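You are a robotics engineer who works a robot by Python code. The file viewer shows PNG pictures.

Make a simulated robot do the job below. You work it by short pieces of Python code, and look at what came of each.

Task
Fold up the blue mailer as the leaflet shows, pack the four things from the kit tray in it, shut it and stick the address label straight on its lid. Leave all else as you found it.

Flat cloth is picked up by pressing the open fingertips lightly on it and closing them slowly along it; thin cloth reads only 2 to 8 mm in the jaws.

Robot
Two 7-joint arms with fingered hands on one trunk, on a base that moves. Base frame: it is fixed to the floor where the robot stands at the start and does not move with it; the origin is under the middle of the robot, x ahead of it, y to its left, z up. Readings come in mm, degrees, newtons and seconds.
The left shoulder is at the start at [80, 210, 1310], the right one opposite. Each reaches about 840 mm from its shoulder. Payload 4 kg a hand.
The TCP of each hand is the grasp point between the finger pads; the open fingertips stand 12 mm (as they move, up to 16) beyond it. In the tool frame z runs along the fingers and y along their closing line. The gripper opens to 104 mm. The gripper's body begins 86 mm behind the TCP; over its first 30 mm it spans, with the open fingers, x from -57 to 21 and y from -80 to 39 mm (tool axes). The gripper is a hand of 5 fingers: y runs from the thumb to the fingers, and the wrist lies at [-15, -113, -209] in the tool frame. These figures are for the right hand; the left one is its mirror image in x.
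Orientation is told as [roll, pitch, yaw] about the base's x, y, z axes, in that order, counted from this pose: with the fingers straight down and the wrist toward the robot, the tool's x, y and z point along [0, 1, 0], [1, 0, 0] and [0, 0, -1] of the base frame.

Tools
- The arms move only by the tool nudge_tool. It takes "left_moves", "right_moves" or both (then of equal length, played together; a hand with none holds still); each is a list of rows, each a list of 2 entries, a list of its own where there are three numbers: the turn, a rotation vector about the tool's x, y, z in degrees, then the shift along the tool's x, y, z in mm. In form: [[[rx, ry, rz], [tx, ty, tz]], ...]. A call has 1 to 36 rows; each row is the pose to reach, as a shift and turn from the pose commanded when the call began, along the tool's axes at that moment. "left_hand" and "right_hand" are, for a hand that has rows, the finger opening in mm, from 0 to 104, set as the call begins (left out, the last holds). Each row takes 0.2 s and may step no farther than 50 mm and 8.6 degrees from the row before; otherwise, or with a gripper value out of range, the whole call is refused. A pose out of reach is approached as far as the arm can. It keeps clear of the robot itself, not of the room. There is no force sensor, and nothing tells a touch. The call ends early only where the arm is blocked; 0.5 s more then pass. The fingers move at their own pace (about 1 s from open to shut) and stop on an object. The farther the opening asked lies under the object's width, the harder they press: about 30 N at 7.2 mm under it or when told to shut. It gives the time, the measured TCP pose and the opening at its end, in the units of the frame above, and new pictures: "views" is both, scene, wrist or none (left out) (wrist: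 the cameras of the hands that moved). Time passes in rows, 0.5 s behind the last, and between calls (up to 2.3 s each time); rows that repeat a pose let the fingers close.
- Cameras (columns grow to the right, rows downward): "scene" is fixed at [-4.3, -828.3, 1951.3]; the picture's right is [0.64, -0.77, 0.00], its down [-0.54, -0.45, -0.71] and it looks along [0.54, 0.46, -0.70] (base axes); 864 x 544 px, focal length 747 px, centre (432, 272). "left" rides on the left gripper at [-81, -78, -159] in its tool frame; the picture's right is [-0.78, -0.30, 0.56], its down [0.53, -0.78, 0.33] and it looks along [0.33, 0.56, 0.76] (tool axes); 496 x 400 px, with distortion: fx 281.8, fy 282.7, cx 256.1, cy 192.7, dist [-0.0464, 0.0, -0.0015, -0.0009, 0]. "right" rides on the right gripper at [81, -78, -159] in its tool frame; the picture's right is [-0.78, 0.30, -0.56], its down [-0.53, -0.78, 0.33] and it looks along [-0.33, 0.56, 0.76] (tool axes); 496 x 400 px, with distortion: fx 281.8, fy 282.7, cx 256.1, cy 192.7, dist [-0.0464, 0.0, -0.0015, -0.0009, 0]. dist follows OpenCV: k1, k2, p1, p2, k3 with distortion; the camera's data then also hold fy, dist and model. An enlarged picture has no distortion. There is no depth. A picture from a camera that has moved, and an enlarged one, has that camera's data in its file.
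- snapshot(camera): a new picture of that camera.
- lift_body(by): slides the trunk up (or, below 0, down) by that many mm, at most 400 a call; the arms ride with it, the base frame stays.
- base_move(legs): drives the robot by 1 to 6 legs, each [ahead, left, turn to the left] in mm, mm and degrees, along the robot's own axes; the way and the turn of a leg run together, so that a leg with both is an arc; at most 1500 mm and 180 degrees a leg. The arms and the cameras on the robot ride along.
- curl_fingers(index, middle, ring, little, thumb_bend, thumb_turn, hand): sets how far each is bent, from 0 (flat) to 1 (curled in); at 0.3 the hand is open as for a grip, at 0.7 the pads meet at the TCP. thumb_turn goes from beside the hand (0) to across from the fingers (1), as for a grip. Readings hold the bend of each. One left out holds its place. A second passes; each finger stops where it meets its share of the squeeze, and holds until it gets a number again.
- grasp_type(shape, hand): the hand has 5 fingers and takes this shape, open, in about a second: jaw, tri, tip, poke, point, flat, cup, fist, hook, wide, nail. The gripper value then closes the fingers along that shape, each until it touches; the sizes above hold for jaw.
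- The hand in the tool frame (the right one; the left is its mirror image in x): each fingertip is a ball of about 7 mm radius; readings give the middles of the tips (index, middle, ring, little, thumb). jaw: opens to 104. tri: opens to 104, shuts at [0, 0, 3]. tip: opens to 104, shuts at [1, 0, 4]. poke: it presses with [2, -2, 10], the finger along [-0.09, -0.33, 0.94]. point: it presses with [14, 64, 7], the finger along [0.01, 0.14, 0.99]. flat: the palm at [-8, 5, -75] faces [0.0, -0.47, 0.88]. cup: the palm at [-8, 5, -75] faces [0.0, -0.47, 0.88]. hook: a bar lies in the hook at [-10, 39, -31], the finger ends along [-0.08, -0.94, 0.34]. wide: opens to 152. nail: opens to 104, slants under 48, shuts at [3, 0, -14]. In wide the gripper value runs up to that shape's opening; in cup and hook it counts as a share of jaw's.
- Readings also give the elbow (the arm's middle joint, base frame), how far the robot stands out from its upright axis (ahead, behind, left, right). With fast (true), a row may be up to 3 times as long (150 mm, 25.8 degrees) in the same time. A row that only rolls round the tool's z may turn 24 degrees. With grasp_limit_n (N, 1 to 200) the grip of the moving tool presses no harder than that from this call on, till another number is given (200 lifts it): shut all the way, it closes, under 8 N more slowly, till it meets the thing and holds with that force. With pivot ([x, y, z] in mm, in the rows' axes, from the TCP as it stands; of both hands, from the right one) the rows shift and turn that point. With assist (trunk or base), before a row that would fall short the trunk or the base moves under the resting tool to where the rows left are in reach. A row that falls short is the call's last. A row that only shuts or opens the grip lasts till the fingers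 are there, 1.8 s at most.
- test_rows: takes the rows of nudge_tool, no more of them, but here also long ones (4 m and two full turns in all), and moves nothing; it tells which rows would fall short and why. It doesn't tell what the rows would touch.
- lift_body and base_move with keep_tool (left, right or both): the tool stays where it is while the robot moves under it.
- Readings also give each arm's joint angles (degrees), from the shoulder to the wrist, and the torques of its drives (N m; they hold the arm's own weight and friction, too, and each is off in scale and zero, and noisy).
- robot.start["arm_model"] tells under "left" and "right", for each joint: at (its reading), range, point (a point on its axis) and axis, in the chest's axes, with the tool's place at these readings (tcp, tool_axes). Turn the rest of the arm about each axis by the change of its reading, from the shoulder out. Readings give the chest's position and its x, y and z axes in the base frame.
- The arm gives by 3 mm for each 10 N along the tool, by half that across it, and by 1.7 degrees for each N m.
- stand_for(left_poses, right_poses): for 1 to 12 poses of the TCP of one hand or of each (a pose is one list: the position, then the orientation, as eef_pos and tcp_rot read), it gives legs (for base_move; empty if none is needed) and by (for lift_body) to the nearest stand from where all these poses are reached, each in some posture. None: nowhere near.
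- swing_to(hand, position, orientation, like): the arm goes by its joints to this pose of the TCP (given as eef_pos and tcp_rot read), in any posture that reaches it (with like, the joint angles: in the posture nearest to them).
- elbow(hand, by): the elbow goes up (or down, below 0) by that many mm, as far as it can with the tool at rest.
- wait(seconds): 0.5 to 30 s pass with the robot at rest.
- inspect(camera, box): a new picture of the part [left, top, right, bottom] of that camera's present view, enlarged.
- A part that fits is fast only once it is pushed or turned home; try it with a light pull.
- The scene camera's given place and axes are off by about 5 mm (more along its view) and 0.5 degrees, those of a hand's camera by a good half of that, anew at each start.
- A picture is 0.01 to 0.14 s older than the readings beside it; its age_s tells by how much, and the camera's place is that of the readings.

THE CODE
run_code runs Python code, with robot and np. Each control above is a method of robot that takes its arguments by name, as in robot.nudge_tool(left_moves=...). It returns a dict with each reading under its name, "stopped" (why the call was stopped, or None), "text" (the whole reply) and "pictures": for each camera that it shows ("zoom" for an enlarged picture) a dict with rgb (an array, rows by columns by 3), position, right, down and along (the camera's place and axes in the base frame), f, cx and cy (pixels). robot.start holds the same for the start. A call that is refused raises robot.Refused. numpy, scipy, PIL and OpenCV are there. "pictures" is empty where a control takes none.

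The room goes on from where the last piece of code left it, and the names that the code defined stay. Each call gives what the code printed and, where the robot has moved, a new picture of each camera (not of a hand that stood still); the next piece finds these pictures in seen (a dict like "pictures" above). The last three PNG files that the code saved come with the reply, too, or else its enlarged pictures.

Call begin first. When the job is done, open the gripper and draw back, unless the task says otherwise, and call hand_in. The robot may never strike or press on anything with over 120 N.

Request:
begin()

```text
The code runs in /workdir/runs/start0.
clock: 0.0
left_eef_pos: [470.0, 307.6, 1060.1]
left_tcp_rot: [0.1, 0.1, -0.1]
left_grip_width: 103.8
left_shape: jaw
left_bend: [0.3, 0.3, 0.3, 0.3, 0.3, 0.97]
left_fingertips: [[-6.2, 58.0, 2.7], [10.8, 58.3, 3.7], [28.1, 59.9, 0.4], [43.3, 57.1, -18.8], [-0.5, -59.3, 0.9]]
left_joint angles: [25.7, 26.3, -3.9, 112.5, 15.0, -103.1, -13.5]
left_joint torques: [0.38, 9.33, -0.34, 3.96, 0.2, 0.97, 0.11]
left_elbow: [183.4, 260.7, 1031.2]
right_eef_pos: [412.3, -112.4, 1083.5]
right_tcp_rot: [-0.1, 0.1, -0.1]
right_grip_width: 103.5
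right_shape: jaw
right_bend: [0.3, 0.3, 0.3, 0.3, 0.3, 0.97]
right_fingertips: [[5.9, 57.9, 2.9], [-11.0, 59.2, 4.1], [-28.1, 59.1, 0.9], [-42.8, 57.2, -18.6], [-0.1, -59.5, 1.8]]
right_joint angles: [-14.1, 22.6, -7.1, 127.1, -11.1, -114.2, 13.7]
right_joint torques: [0.0, 7.63, 0.48, 3.15, -0.21, 0.93, -0.01]
right_elbow: [175.5, -189.7, 1026.5]
trunk travel left (down, up): [-685.0, 155.0]
robot x, y, heading: [-1.0, 0.8, 0.0]
stands out: [547.0, 270.0, 372.0, 288.0]
chest position: [2.3, 1.0, 1309.4]
chest axes: [[1.0, 0.0, -0.0021], [0.0, 1.0, -0.0005], [0.0021, 0.0005, 1.0]]
at 0 s; pictures: scene, right, left
```

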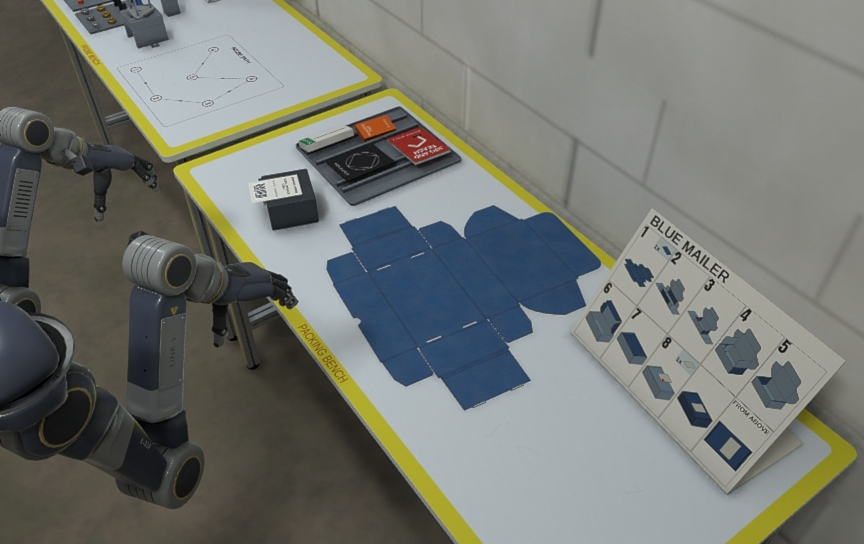

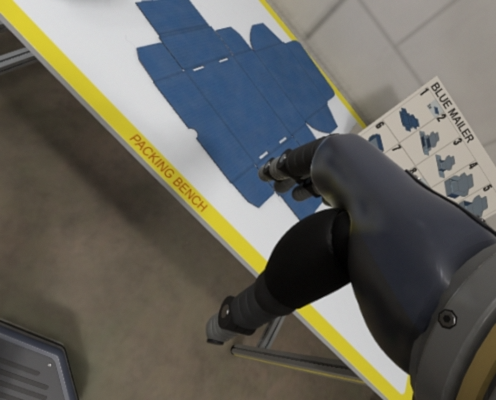

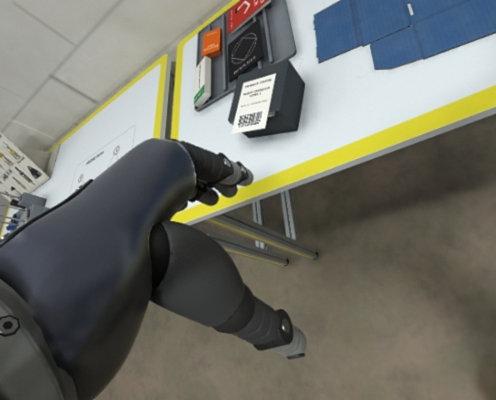

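```python
from PIL import Image
import cv2
def save(p, name, scale=1):
    im = Image.fromarray(p['rgb'] if isinstance(p,dict) else p)
    if scale!=1: im = im.resize((int(im.width*scale), int(im.height*scale)), Image.LANCZOS)
    im.save(name)
r1 = robot.inspect(camera='scene', box=[560,195,860,500])
print(r1['text'])
print(r1['pictures']['zoom'].keys(), r1['pictures']['zoom']['rgb'].shape)
save(r1['pictures']['zoom'],'a.png')
r2 = robot.inspect(camera='scene', box=[310,180,620,420])
save(r2['pictures']['zoom'],'b.png')
r3 = robot.inspect(camera='scene', box=[230,90,480,240])
save(r3['pictures']['zoom'],'c.png')
print(robot.start.keys())
print(robot.start['arm_model'])
```

```text
1.78 times; it has an f, cx and cy of its own
dict_keys(['position', 'right', 'down', 'along', 'f', 'cx', 'cy', 'age_s', 'rgb']) (544, 864, 3)
dict_keys(['stopped', 'text', 'clock', 'left_eef_pos', 'left_tcp_rot', 'left_grip_width', 'left_shape', 'left_bend', 'left_fingertips', 'left_joint angles', 'left_joint torques', 'left_elbow', 'right_eef_pos', 'right_tcp_rot', 'right_grip_width', 'right_shape', 'right_bend', 'right_fingertips', 'right_joint angles', 'right_joint torques', 'right_elbow', 'trunk travel left (down, up)', 'robot x, y, heading', 'stands out', 'chest position', 'chest axes', 'pictures', 'arm_model'])
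{'left': {'at': [25.72, 26.28, -3.93, 112.52, 14.97, -103.09, -13.53], 'range': [[-107.0, 107.0], [-66.0, 124.0], [-147.0, 147.0], [2.0, 147.0], [-164.0, 164.0], [-115.0, 115.0], [-172.0, 172.0]], 'point': [[77.1, 209.3, 70.4], [77.2, 209.3, 0.4], [113.3, 226.6, -80.2], [180.8, 260.6, -277.2], [226.3, 276.3, -191.8], [352.3, 322.8, -38.2], [394.6, 322.8, -94.0]], 'axis': [[-0.0021, -0.0005, 1.0], [0.4339, -0.901, 0.0004], [-0.4008, -0.1926, 0.8957], [0.3776, -0.9255, -0.03], [-0.6176, -0.2275, -0.7528], [0.1865, -0.9723, 0.1409], [-0.6043, -0.0005, 0.7967]], 'slides': [False, False, False, False, False, False, False], 'tcp': [466.4, 307.9, -247.1], 'tool_axes': [[-0.0001, 1.0, 0.0005], [1.0, 0.0001, 0.0031], [0.0031, 0.0005, -1.0]]}, 'right': {'at': [-14.12, 22.57, -7.12, 127.1, -11.09, -114.18, 13.75], 'range': [[-107.0, 107.0], [-66.0, 124.0], [-147.0, 147.0], [2.0, 147.0], [-164.0, 164.0], [-115.0, 115.0], [-172.0, 172.0]], 'point': [[77.1, -210.7, 70.1], [77.2, -210.7, 0.1], [110.9, -202.2, -82.9], [172.4, -189.3, -284.3], [200.0, -174.1, -191.4], [293.5, -129.8, -15.6], [335.8, -129.8, -71.4]], 'axis': [[0.0021, 0.0005, -1.0], [0.2439, -0.9698, 0.0], [0.3742, 0.0941, -0.9225], [0.3528, -0.9345, 0.0478], [0.4583, 0.2171, 0.8619], [0.1894, -0.9713, 0.144], [0.6045, -0.0002, -0.7966]], 'slides': [False, False, False, False, False, False, False], 'tcp': [407.7, -114.9, -224.5], 'tool_axes': [[-0.0001, 1.0, -0.0004], [1.0, 0.0001, 0.0033], [0.0033, -0.0004, -1.0]]}}
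at 0 s; pictures: a.png, b.png, c.png
```

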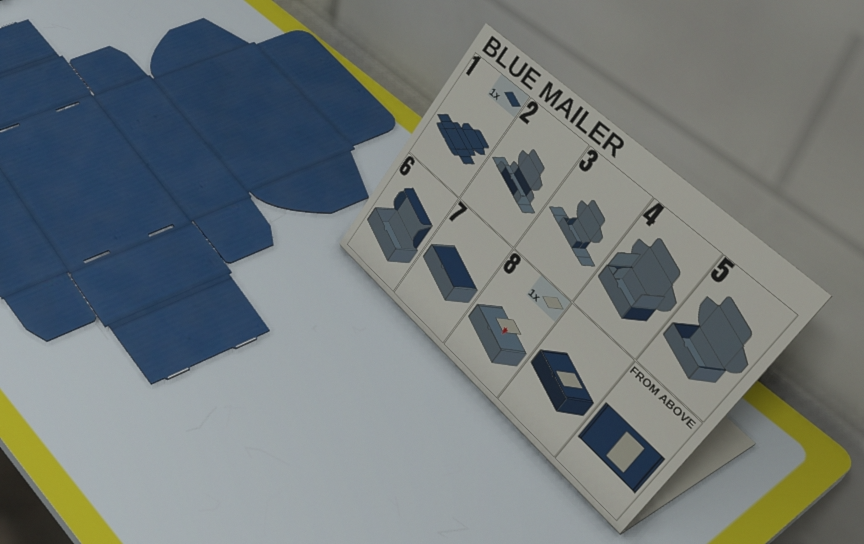

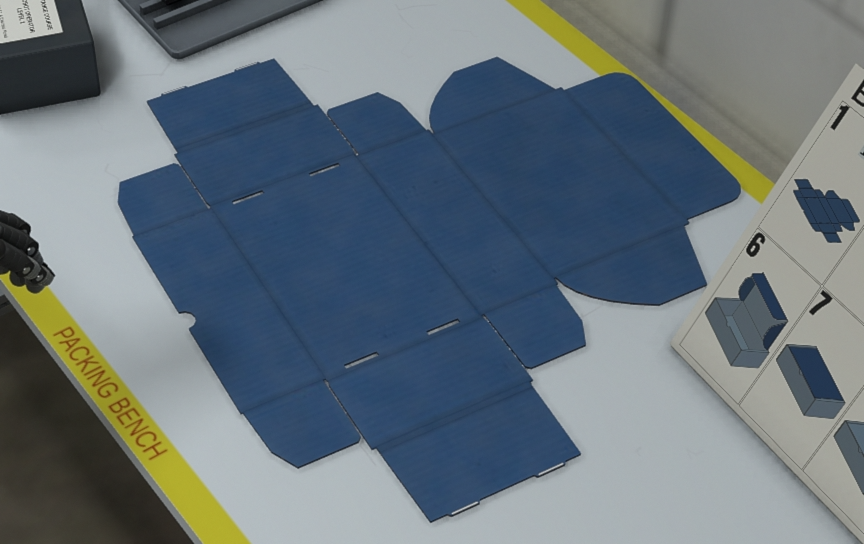

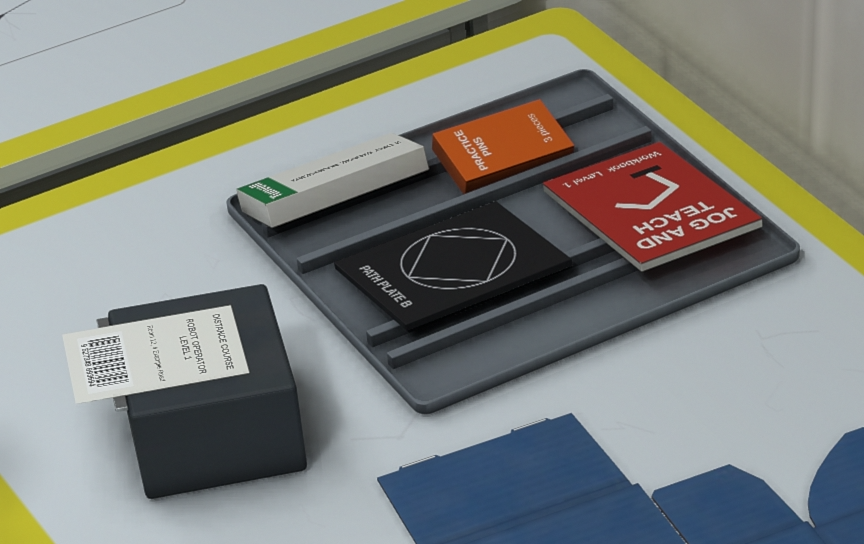

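```python
def cam_ray(p,u,v):
    d = np.array(p['along'])+np.array(p['right'])*(u-p['cx'])/p['f']+np.array(p['down'])*(v-p['cy'])/p.get('fy',p['f'])
    return d/np.linalg.norm(d)
def proj(p,X):
    X=np.atleast_2d(np.array(X,float))-np.array(p['position'])
    z=X@np.array(p['along']); x=X@np.array(p['right'])/z; y=X@np.array(p['down'])/z
    if 'dist' in p:
        k1,k2,p1,p2,k3=p['dist']; r2=x*x+y*y; s=1+k1*r2+k2*r2**2+k3*r2**3
        x,y=x*s+2*p1*x*y+p2*(r2+2*x*x), y*s+p1*(r2+2*y*y)+2*p2*x*y
    return np.stack([p['cx']+p['f']*x, p['cy']+p.get('fy',p['f'])*y],1)
S0=robot.start['pictures']['scene']
print({k:v for k,v in S0.items() if k!='rgb'})
print({k:v for k,v in robot.start['pictures']['left'].items() if k!='rgb'})
# stitched high-res mosaic of the scene
def mosaic(box, k=6, camera='scene', base=None):
    base=base or S0
    l,t,r,b=box
    W,H=int((r-l)*k),int((b-t)*k)
    out=np.zeros((H,W,3),np.uint8)
    tw,th=144,90
    uu,vv=np.meshgrid(l+(np.arange(W)+.5)/k-.5,t+(np.arange(H)+.5)/k-.5)
    D=np.array(base['along'])+np.array(base['right'])*((uu-base['cx'])/base['f'])[...,None]+np.array(base['down'])*((vv-base['cy'])/base['f'])[...,None]
    for y in range(t,b,th-6):
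        for x in range(l,r,tw-6):
            x0=min(x,864-tw);y0=min(y,544-th)
            z=robot.inspect(camera=camera,box=[x0,y0,x0+tw,y0+th])['pictures']['zoom']
            q=proj(z,D.reshape(-1,3)+np.array(z['position'])).reshape(H,W,2).astype(np.float32)
            m=(q[...,0]>2)&(q[...,0]<861)&(q[...,1]>2)&(q[...,1]<541)
            w=cv2.remap(z['rgb'],q[...,0],q[...,1],cv2.INTER_LINEAR)
            out[m]=w[m]
    return out
M=mosaic([560,195,860,500])
k=6
src=np.float32([[(652-560)*k,(208-195)*k],[(846-560)*k,(361-195)*k],[(728-560)*k,(494-195)*k],[(570-560)*k,(333-195)*k]])
dst=np.float32([[0,0],[2000,0],[2000,1200],[0,1200]])
Lf=cv2.warpPerspective(M,cv2.getPerspectiveTransform(src,dst),(2000,1200))
save(Lf[100:700,:1200],'a.png');save(Lf[100:700,1000:],'b.png');save(Lf[600:],'c.png')
```

```text
{'position': array([  -4.3, -828.3, 1951.3]), 'right': array([ 0.6415, -0.7671,  0.    ]), 'down': array([-0.5407, -0.4522, -0.7094]), 'along': array([ 0.5442,  0.4551, -0.7048]), 'f': 747.3, 'cx': 432.0, 'cy': 272.0, 'age_s': 0.087}
{'position': array([ 392.8,  227.6, 1219.5]), 'right': array([-0.2969, -0.776 , -0.5563]), 'down': array([-0.7775,  0.5348, -0.331 ]), 'along': array([ 0.5544,  0.3343, -0.7622]), 'f': 281.8, 'cx': 256.1, 'cy': 192.7, 'fy': 282.7, 'dist': array([-0.0464,  0.    , -0.0015, -0.0009,  0.    ]), 'model': 'radial', 'age_s': 0.077}
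at 0 s; pictures: a.png, b.png, c.png
```

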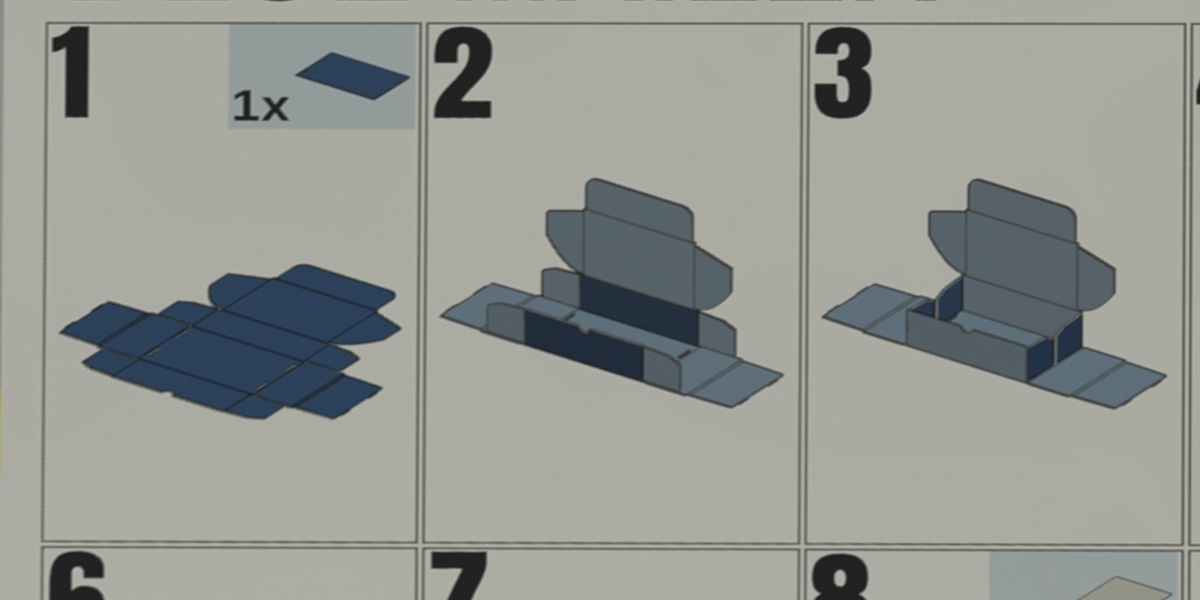

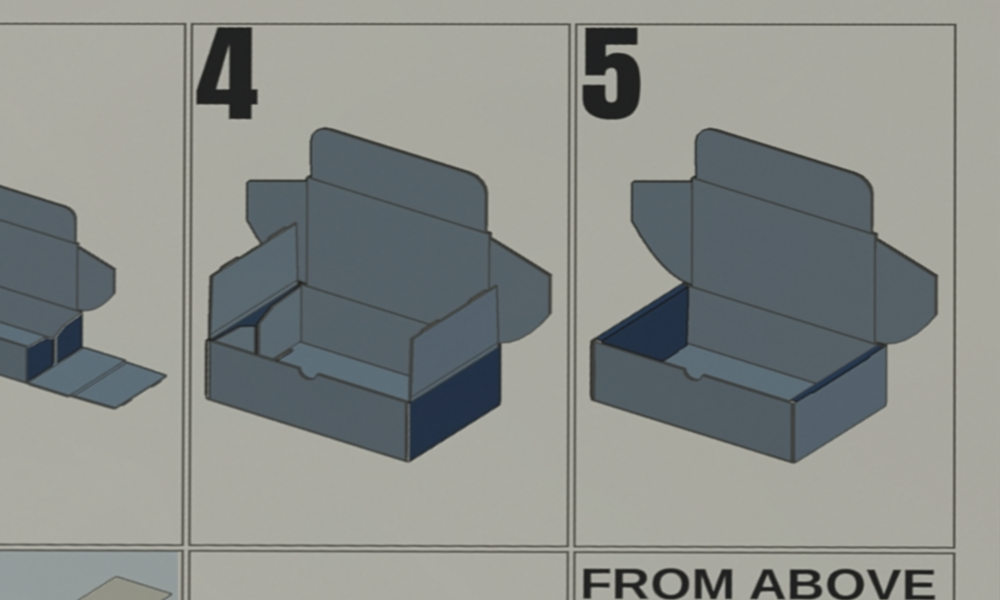

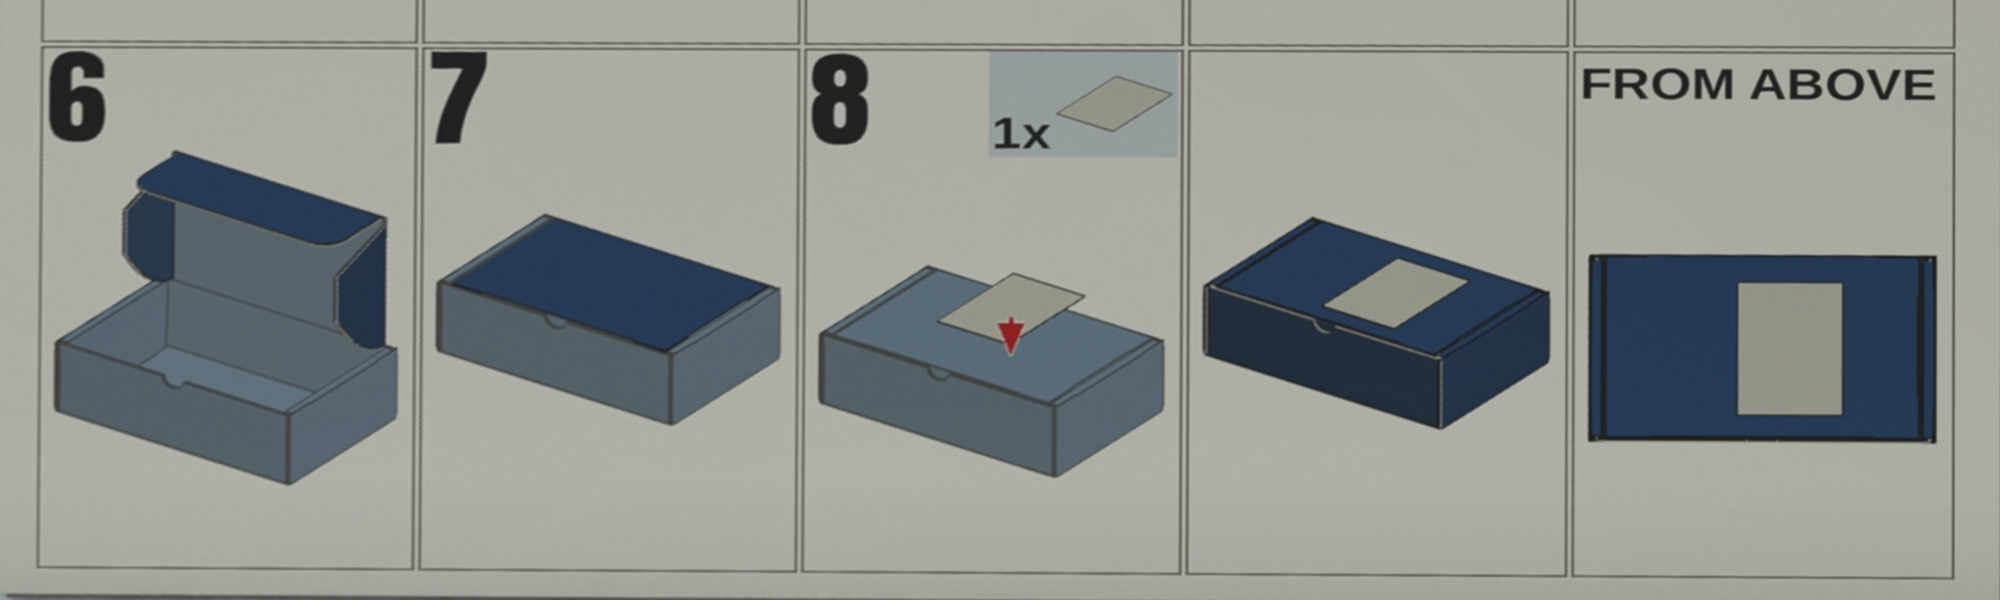

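```python
def ray(p,u,v):
    x=(u-p['cx'])/p['f']; y=(v-p['cy'])/p.get('fy',p['f'])
    if 'dist' in p:
        K=np.array([[p['f'],0,p['cx']],[0,p['fy'],p['cy']],[0,0,1]])
        x,y=cv2.undistortPoints(np.array([[[u,v]]],float),K,np.array(p['dist'],float))[0,0]
    d=np.array(p['along'])+np.array(p['right'])*x+np.array(p['down'])*y
    return np.array(p['position'],float), d/np.linalg.norm(d)
def onz(p,u,v,z):
    o,d=ray(p,u,v); return o+d*(z-o[2])/d[2]
def tri(*obs):
    A=np.zeros((3,3));b=np.zeros(3);R=[]
    for p,u,v in obs:
        o,d=ray(p,u,v);P=np.eye(3)-np.outer(d,d);A+=P;b+=P@o;R.append((o,P))
    X=np.linalg.solve(A,b)
    return X,[round(float(np.linalg.norm(P@(X-o))),1) for o,P in R]
np.set_printoptions(precision=1,suppress=True,linewidth=160)
R0=robot.start['pictures']['right'];L0=robot.start['pictures']['left']
zb=r2['pictures']['zoom']
print(tri((zb,248,197),(R0,198,69)))
print(tri((zb,324,169),(R0,223,60.5)))
print(tri((zb,361,360),(R0,263,156)))
print(tri((zb,443,326),(R0,283,141)))
print(tri((zb,298,467),(R0,258,207)))
print(tri((zb,147,101),(R0,136,3),(L0,319,63)))
print(tri((zb,120,181),(R0,137,48),(L0,375,69)))
print(tri((zb,248,197),(L0,410,9)))
```

```text
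(array([826.4,   3.6, 807.8]), [3.0, 3.0])
(array([902.6, -27.4, 808.2]), [2.7, 2.7])
(array([ 742.9, -209.1,  802.7]), [3.2, 3.2])
(array([ 818.6, -241.6,  805.5]), [3.0, 3.0])
(array([ 624.1, -241.1,  798.7]), [5.0, 5.0])
(array([863.8, 176. , 809.9]), [4.0, 3.3, 2.4])
(array([763.2, 112.6, 809.6]), [4.0, 3.7, 1.3])
(array([827.4,   3.7, 806.7]), [2.9, 2.9])
at 0 s; pictures: none, as the robot has not moved
```

```python
def ortho(pics,z,xr,yr,k=2,grid=50,frame=None):
    # top view: up = +x, left = +y (frame: (origin xy, angle deg))
    H=int((xr[1]-xr[0])*k);W=int((yr[1]-yr[0])*k)
    yy,xx=np.meshgrid(yr[1]-(np.arange(W)+.5)/k, xr[1]-(np.arange(H)+.5)/k)
    if frame is not None:
        c,s=np.cos(np.radians(frame[1])),np.sin(np.radians(frame[1]))
        X=frame[0][0]+c*xx-s*yy;Y=frame[0][1]+s*xx+c*yy
    else: X,Y=xx,yy
    P=np.stack([X,Y,np.full_like(X,z)],-1).reshape(-1,3)
    out=np.zeros((H,W,3),np.uint8)
    if isinstance(pics,dict): pics=[pics]
    for p in pics:
        q=proj(p,P).reshape(H,W,2).astype(np.float32)
        h,w=p['rgb'].shape[:2]
        m=(q[...,0]>1)&(q[...,0]<w-2)&(q[...,1]>1)&(q[...,1]<h-2)&(((P-p['position'])@p['along']).reshape(H,W)>0)
        out[m]=cv2.remap(p['rgb'],q[...,0],q[...,1],cv2.INTER_CUBIC)[m]
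    if grid:
        ov=out.copy()
        for x in range(int(np.ceil(xr[0]/grid))*grid,int(xr[1])+1,grid):
            v=int((xr[1]-x)*k);cv2.line(ov,(0,v),(W,v),(255,80,80),1);cv2.putText(out,str(x),(2,v-2),0,.45,(255,0,0),1);cv2.putText(ov,str(x),(2,v-2),0,.45,(255,0,0),1)
        for y in range(int(np.ceil(yr[0]/grid))*grid,int(yr[1])+1,grid):
            u=int((yr[1]-y)*k);cv2.line(ov,(u,0),(u,H),(255,80,80),1);cv2.putText(out,str(y),(u+2,12),0,.45,(255,0,0),1);cv2.putText(ov,str(y),(u+2,12),0,.45,(255,0,0),1)
        out=cv2.addWeighted(out,.65,ov,.35,0)
    return out
def tiles(box,tw=144,th=90,camera='scene'):
    l,t,r,b=box;o=[]
    for y in range(t,b,th-6):
        for x in range(l,r,tw-6):
            x0=min(x,864-tw);y0=min(y,544-th)
            o.append(robot.inspect(camera=camera,box=[x0,y0,x0+tw,y0+th])['pictures']['zoom'])
    return o
T0=tiles([230,90,640,420])
save(ortho([S0]+T0,805,(400,1400),(-900,700),k=1,grid=100),'a.png')
save(ortho([S0]+T0,805,(580,1180),(-420,220),k=2,grid=50),'b.png')
```

```text
at 0 s; pictures: a.png, b.png
```

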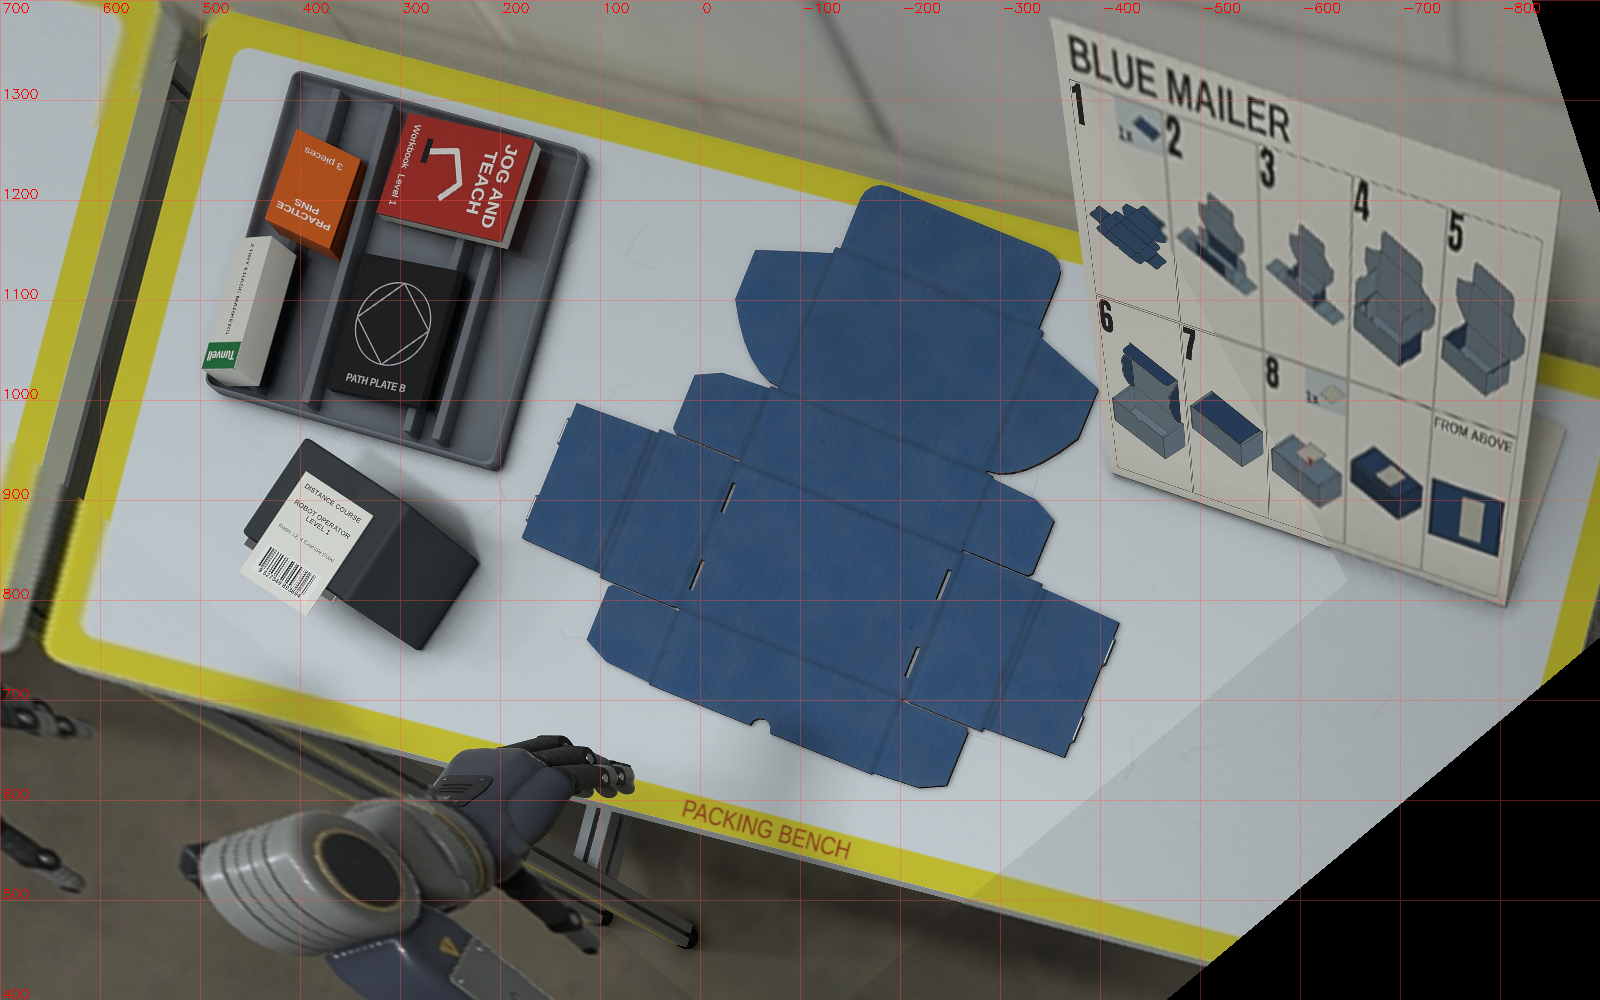

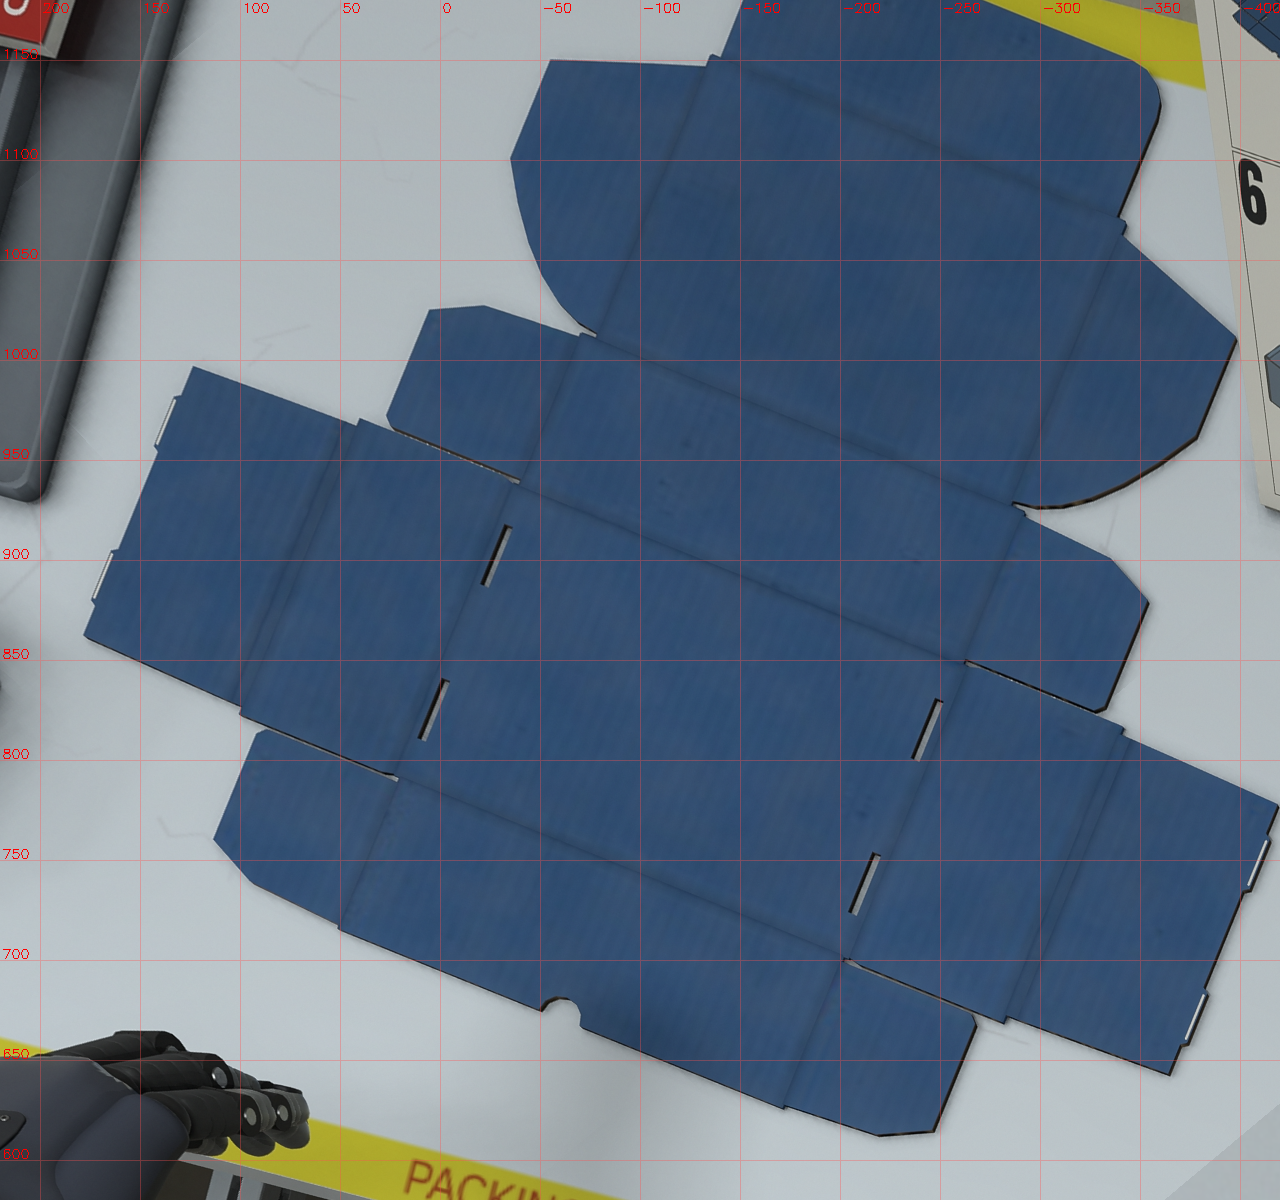

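```python
FR=((819,-119),-21.8)
save(ortho([S0]+T0,805,(-190,420),(-320,320),k=2,grid=50,frame=FR),'a.png')
z=robot.inspect(camera='scene', box=[440,360,550,420])['pictures']['zoom'];save(z,'b.png')
z=robot.inspect(camera='scene', box=[320,195,430,280])['pictures']['zoom'];save(z,'c.png')
```

```text
at 0 s; pictures: a.png, b.png, c.png
```

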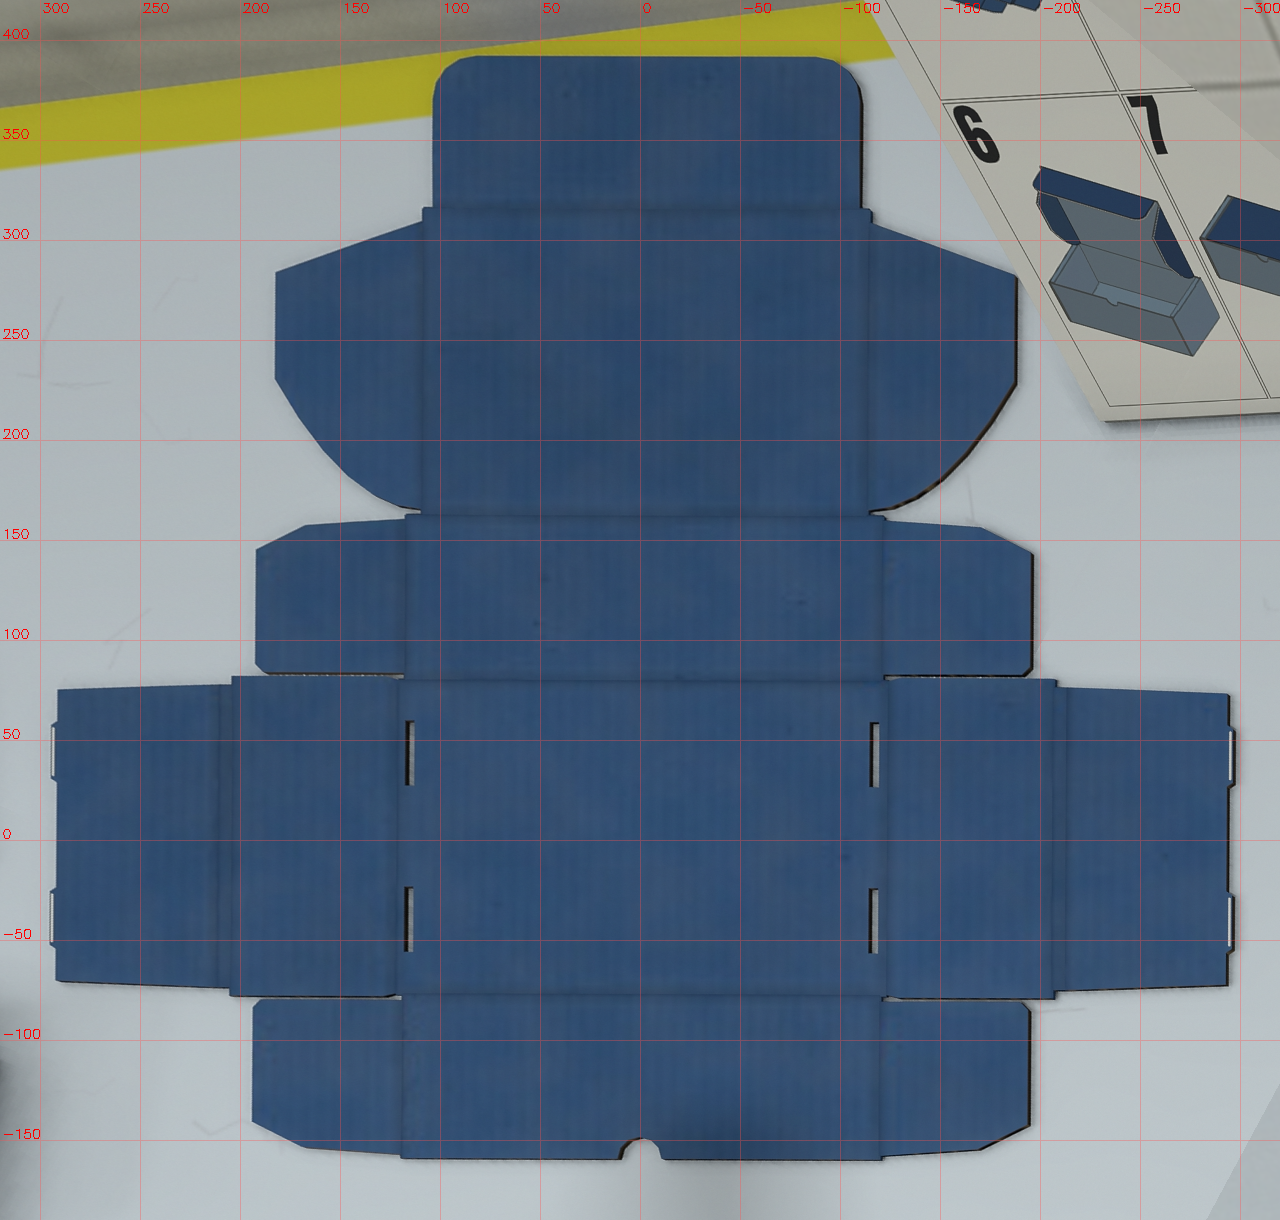

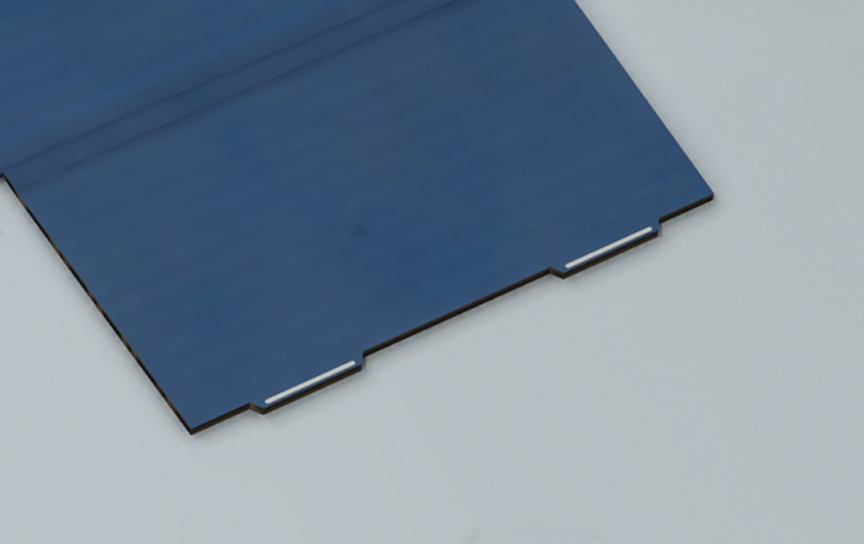

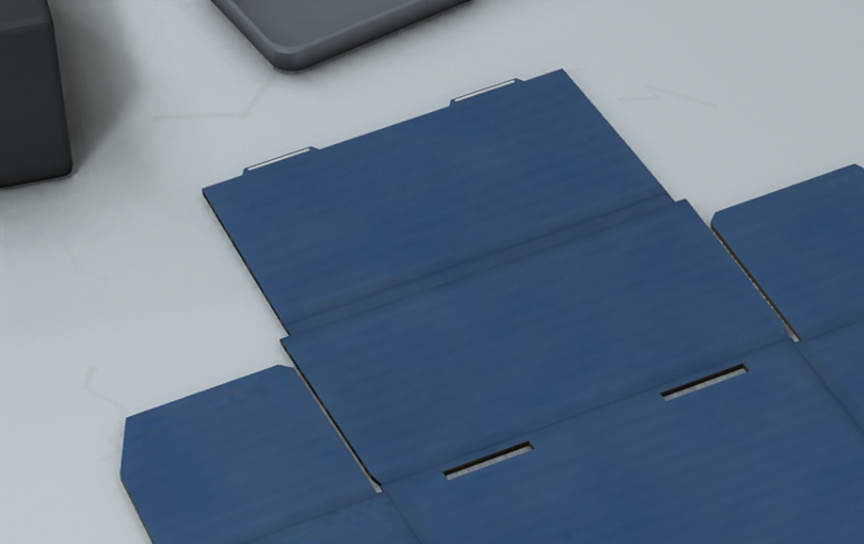

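```python
from scipy.spatial.transform import Rotation as Rot, Slerp
RB=np.array([[0,1,0],[1,0,0],[0,0,-1]],float).T
def rpy2R(r): return Rot.from_euler('xyz',r,degrees=True).as_matrix()@RB
def R2rpy(R): return Rot.from_matrix(R@RB.T).as_euler('xyz',degrees=True)
ST=dict(robot.start)
CMD={}
def upd(r):
    for k,v in r.items():
        if k not in('pictures',): ST[k]=v
    if r.get('stopped'): print('STOPPED:',r['stopped'])
    return r
def meas(h): return np.array(ST[h+'_eef_pos'],float), rpy2R(ST[h+'_tcp_rot'])
def sync(*hs):
    for h in hs or('left','right'): CMD[h]=meas(h)
sync()
def tips(h):
    p,R=meas(h); return p+np.array(ST[h+'_fingertips'])@R.T
r=upd(robot.grasp_type(shape='nail',hand='right'))
print(r['text'])
r=upd(robot.nudge_tool(right_moves=[[[0,0,0],[0,0,0]]]*4,right_hand=30))
print(r['text'])
print(tips('right'), proj(S0,tips('right')))
z=robot.inspect(camera='scene', box=[190,255,320,355])['pictures']['zoom'];save(z,'a.png')
z=robot.inspect(camera='right', box=[170,130,330,330])['pictures']['zoom'];save(z,'b.png')
```

```text
clock: 0.9
left_eef_pos: [470.3, 307.5, 1060.4]
left_tcp_rot: [0.0, 0.1, -0.1]
left_grip_width: 103.8
left_shape: jaw
left_bend: [0.3, 0.3, 0.3, 0.3, 0.3, 0.97]
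left_fingertips: [[-6.2, 58.0, 2.7], [10.8, 58.3, 3.7], [28.1, 59.9, 0.4], [43.3, 57.1, -18.8], [-0.5, -59.3, 0.9]]
left_joint angles: [25.7, 26.4, -3.9, 112.4, 15.0, -103.2, -13.5]
left_joint torques: [0.45, 9.18, -0.25, 3.85, 0.18, 0.98, 0.14]
left_elbow: [185.2, 260.5, 1032.7]
right_eef_pos: [412.5, -112.6, 1083.1]
right_tcp_rot: [-0.1, 0.1, -0.1]
right_grip_width: 103.3
right_shape: nail
right_bend: [0.31, 0.9, 0.92, 0.92, 0.3, 0.97]
right_fingertips: [[1.6, 57.5, 3.2], [-8.5, -3.7, -43.5], [-24.1, -8.0, -50.5], [-36.0, -8.9, -55.4], [-0.1, -59.5, 1.8]]
right_joint angles: [-14.1, 22.6, -7.1, 127.0, -11.1, -114.1, 13.7]
right_joint torques: [0.28, 7.67, 0.26, 3.24, -0.15, 0.91, 0.03]
right_elbow: [173.1, -187.1, 1025.2]
trunk travel left (down, up): [-685.0, 155.0]
robot x, y, heading: [-1.0, 0.8, 0.0]
stands out: [547.0, 270.0, 371.0, 288.0]
chest position: [2.2, 1.0, 1309.4]
chest axes: [[1.0, 0.0, -0.002], [0.0, 1.0, -0.0005], [0.002, 0.0005, 1.0]]
clock: 3.9
left_eef_pos: [470.3, 307.5, 1060.4]
left_tcp_rot: [0.0, 0.1, -0.1]
left_grip_width: 103.8
left_shape: jaw
left_bend: [0.3, 0.3, 0.3, 0.3, 0.3, 0.97]
left_fingertips: [[-6.2, 58.0, 2.7], [10.8, 58.3, 3.7], [28.1, 59.9, 0.4], [43.3, 57.1, -18.8], [-0.5, -59.3, 0.9]]
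left_joint angles: [25.7, 26.4, -3.9, 112.4, 15.0, -103.2, -13.5]
left_joint torques: [0.49, 9.12, -0.03, 3.97, 0.17, 0.95, 0.14]
left_elbow: [185.2, 260.5, 1032.7]
right_eef_pos: [411.2, -114.0, 1082.7]
right_tcp_rot: [-0.1, 0.1, -0.1]
right_grip_width: 30.0
right_shape: nail
right_bend: [0.7, 0.93, 0.95, 0.96, 0.5, 1.0]
right_fingertips: [[2.1, 22.6, -14.4], [-7.7, -4.2, -46.7], [-24.8, -7.2, -54.9], [-36.1, -8.5, -61.4], [2.2, -22.6, -15.2]]
right_joint angles: [-14.1, 22.5, -7.1, 127.4, -11.1, -114.4, 13.7]
right_joint torques: [0.64, 7.12, 0.51, 3.03, -0.21, 0.86, -0.03]
right_elbow: [173.1, -187.1, 1025.2]
right joints allow a turn about the tool's z of: [200.0, -240.0]
trunk travel left (down, up): [-685.0, 155.0]
robot x, y, heading: [-1.0, 0.8, 0.0]
stands out: [547.0, 270.0, 372.0, 288.0]
chest position: [2.2, 1.0, 1309.4]
chest axes: [[1.0, 0.0, -0.0021], [0.0, 1.0, -0.0005], [0.0021, 0.0005, 1.0]]
[[ 433.8 -111.9 1097.1]
 [ 407.1 -121.6 1129.4]
 [ 404.1 -138.7 1137.7]
 [ 402.7 -150.  1144.2]
 [ 388.6 -111.7 1097.9]] [[260.  300.9]
 [247.2 299.3]
 [252.1 302. ]
 [255.7 303.1]
 [237.1 317.1]]
at 4 s; pictures: scene, right, a.png, b.png
```

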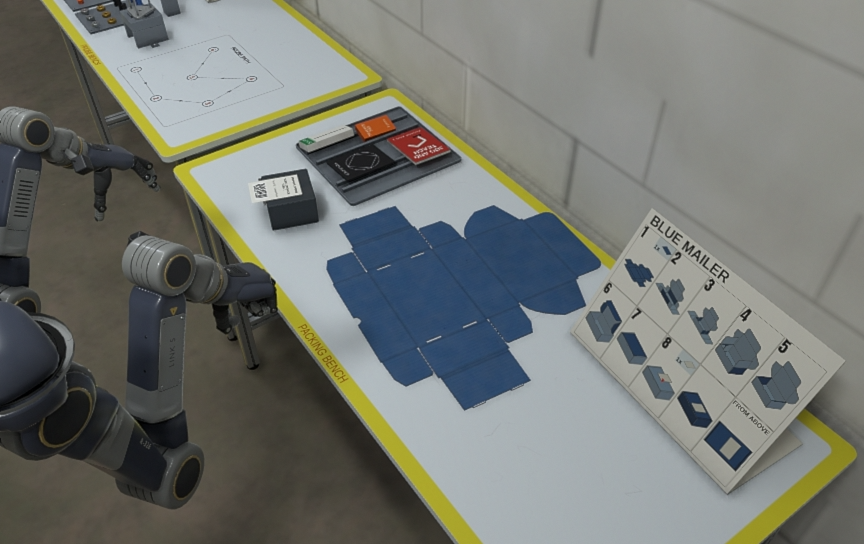

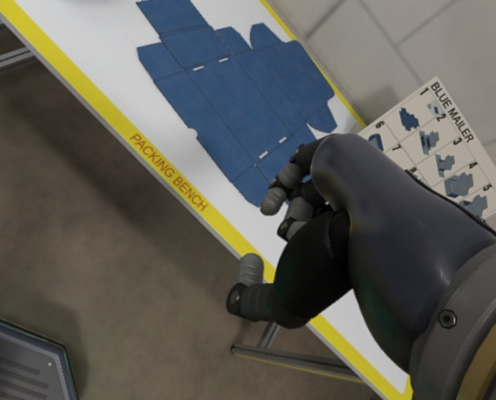

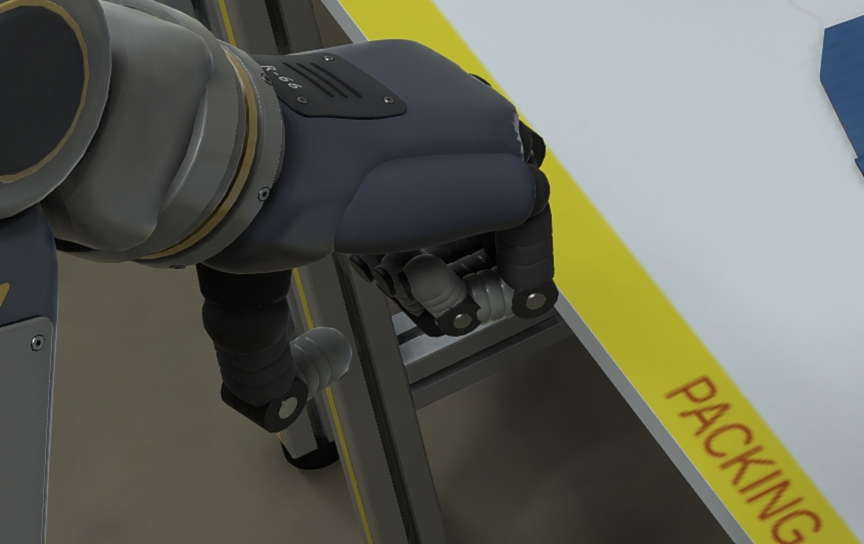

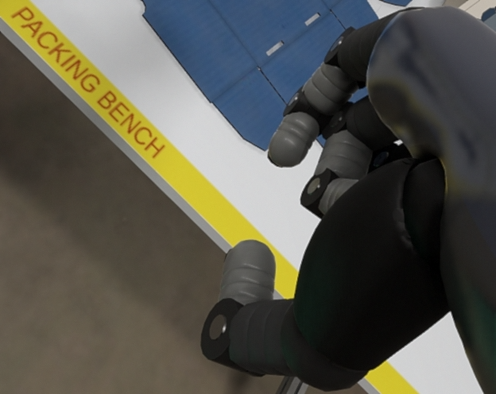

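```python
def interp(a,b,t):
    d=Rot.from_matrix(a[1].T@b[1]).as_rotvec()
    return (a[0]+(b[0]-a[0])*t, a[1]@Rot.from_rotvec(d*t).as_matrix())
def pdist(a,b): return np.linalg.norm(b[0]-a[0]), np.degrees(Rot.from_matrix(a[1].T@b[1]).magnitude())
def torow(c,q):
    return [Rot.from_matrix(c[1].T@q[1]).as_rotvec(degrees=True).round(3).tolist(), (c[1].T@(q[0]-c[0])).round(3).tolist()]
def plan(left=None,right=None,v=30,w=7,hold=0):
    W={}
    for h,x in(('left',left),('right',right)):
        if x is not None: W[h]=[(np.array(q[0],float),q[1]) for q in([x] if isinstance(x,tuple) else x)]
    n=max(len(x) for x in W.values())
    for h in W: W[h]+=[W[h][-1]]*(n-len(W[h]))
    out={h:[] for h in W};cur={h:CMD[h] for h in W}
    for i in range(n):
        k=1
        for h in W:
            d,a=pdist(cur[h],W[h][i]);k=max(k,int(np.ceil(d/v-1e-6)),int(np.ceil(a/w-1e-6)))
        for h in W:
            out[h]+=[interp(cur[h],W[h][i],(j+1)/k) for j in range(k)];cur[h]=W[h][i]
    for h in W: out[h]+=[out[h][-1]]*hold
    return out
def move(left=None,right=None,v=30,w=7,hold=0,lh=None,rh=None,quiet=False,**kw):
    P=plan(left,right,v,w,hold);n=len(next(iter(P.values())))
    for s in range(0,n,36):
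        a={h+'_moves':[torow(CMD[h],q) for q in P[h][s:s+36]] for h in P}
        if s==0:
            if lh is not None:a['left_hand']=lh
            if rh is not None:a['right_hand']=rh
        r=upd(robot.nudge_tool(**a,**kw))
        for h in P: CMD[h]=P[h][s:s+36][-1]
        bad=r.get('stopped') or 'short' in r['text']
        if bad:
            print([l for l in r['text'].split('\n') if ':' not in l or 'short' in l or 'row' in l])
            for h in P:
                print(h,'err',meas(h)[0]-CMD[h][0]); sync(h)
            raise RuntimeError('move ended early')
    if not quiet:
        for h in P:
            m=meas(h);print(h,'at',m[0],'err',m[0]-CMD[h][0],'rot err %.1f'%pdist(m,CMD[h])[1],'grip',ST[h+'_grip_width'],'q',np.round(ST[h+'_joint angles']))
    return r
def test(left=None,right=None,v=50,w=8):
    P=plan(left,right,1e4,60)
    a={h+'_moves':[torow(CMD[h],q) for q in P[h]] for h in P}
    return robot.test_rows(**a)['text']
def grip(h,wd,n=3,**kw):
    r=upd(robot.nudge_tool(**{h+'_moves':[[[0,0,0],[0,0,0]]]*n,h+'_hand':wd},**kw));return r
def shape(h,s): return upd(robot.grasp_type(shape=s,hand=h))
def zoom(X,half=120,camera='scene',name=None,base=None):
    p=base or (S0 if camera=='scene' else robot.snapshot(camera=camera)['pictures'][camera])
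    u,v=proj(p,X)[0];d=(np.array(X)-p['position'])@p['along'];hh,ww=p['rgb'].shape[:2]
    a=min(half*p['f']/d,hh/2-1);b=a*ww/hh
    u=min(max(u,b),ww-b);v=min(max(v,a),hh-a)
    z=robot.inspect(camera=camera,box=[int(u-b),int(v-a),int(u+b),int(v+a)])['pictures']['zoom']
    if name: save(z,name)
    return z
sync()
Rv=rpy2R([0,0,-35])
Rv=Rot.from_rotvec(np.radians(40)*np.array([0.82,-0.57,0])*-1).as_matrix()@Rv
print(Rv, R2rpy(Rv))
print(test(right=([400,-400,1200],Rv)))
```

```text
[[ 0.4  0.8 -0.4]
 [ 0.6 -0.6 -0.5]
 [-0.6  0.  -0.8]] [-39.9  -0.1 -35. ]
every row is in reach
right fingertips at the last pose, as now bent (base frame): [[424.0, -404.0, 1211.0], [411.0, -378.0, 1242.0], [403.0, -383.0, 1259.0], [400.0, -386.0, 1272.0], [388.0, -378.0, 1211.0]]
at 4 s; pictures: scene
```

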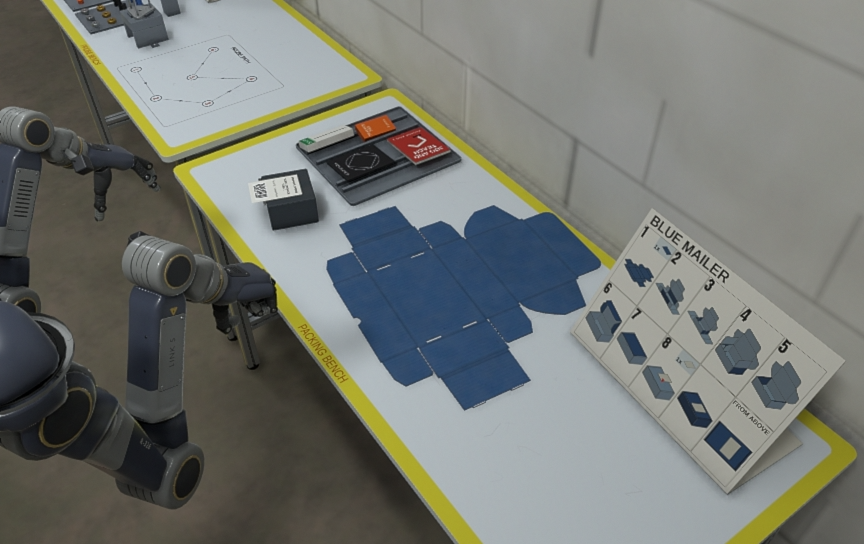

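```python
move(right=([480,-400,1250],Rv))
p,R=meas('right')
z=zoom(p+R@[0,0,-20],45,name='a.png')
z=zoom(p+R@[0,-20,-60],120,name='b.png')
grip('right',0,5); print(ST['right_fingertips'],ST['right_bend'])
z=zoom(p+R@[0,0,-20],45,name='c.png')
```

```text
right at [ 483.9 -398.4 1251.5] err [3.9 1.6 1.5] rot err 0.3 grip 30.0 q [-22.  69.  36.  91. -83. -92. -33.]
[[3.8, 2.6, -13.7], [-7.9, -3.4, -55.2], [-25.2, -7.9, -62.8], [-36.1, -7.6, -68.0], [1.8, -5.9, -15.1]] [0.77, 0.98, 1.0, 1.0, 0.52, 1.0]
at 10 s; pictures: scene, right, a.png, b.png, c.png
```

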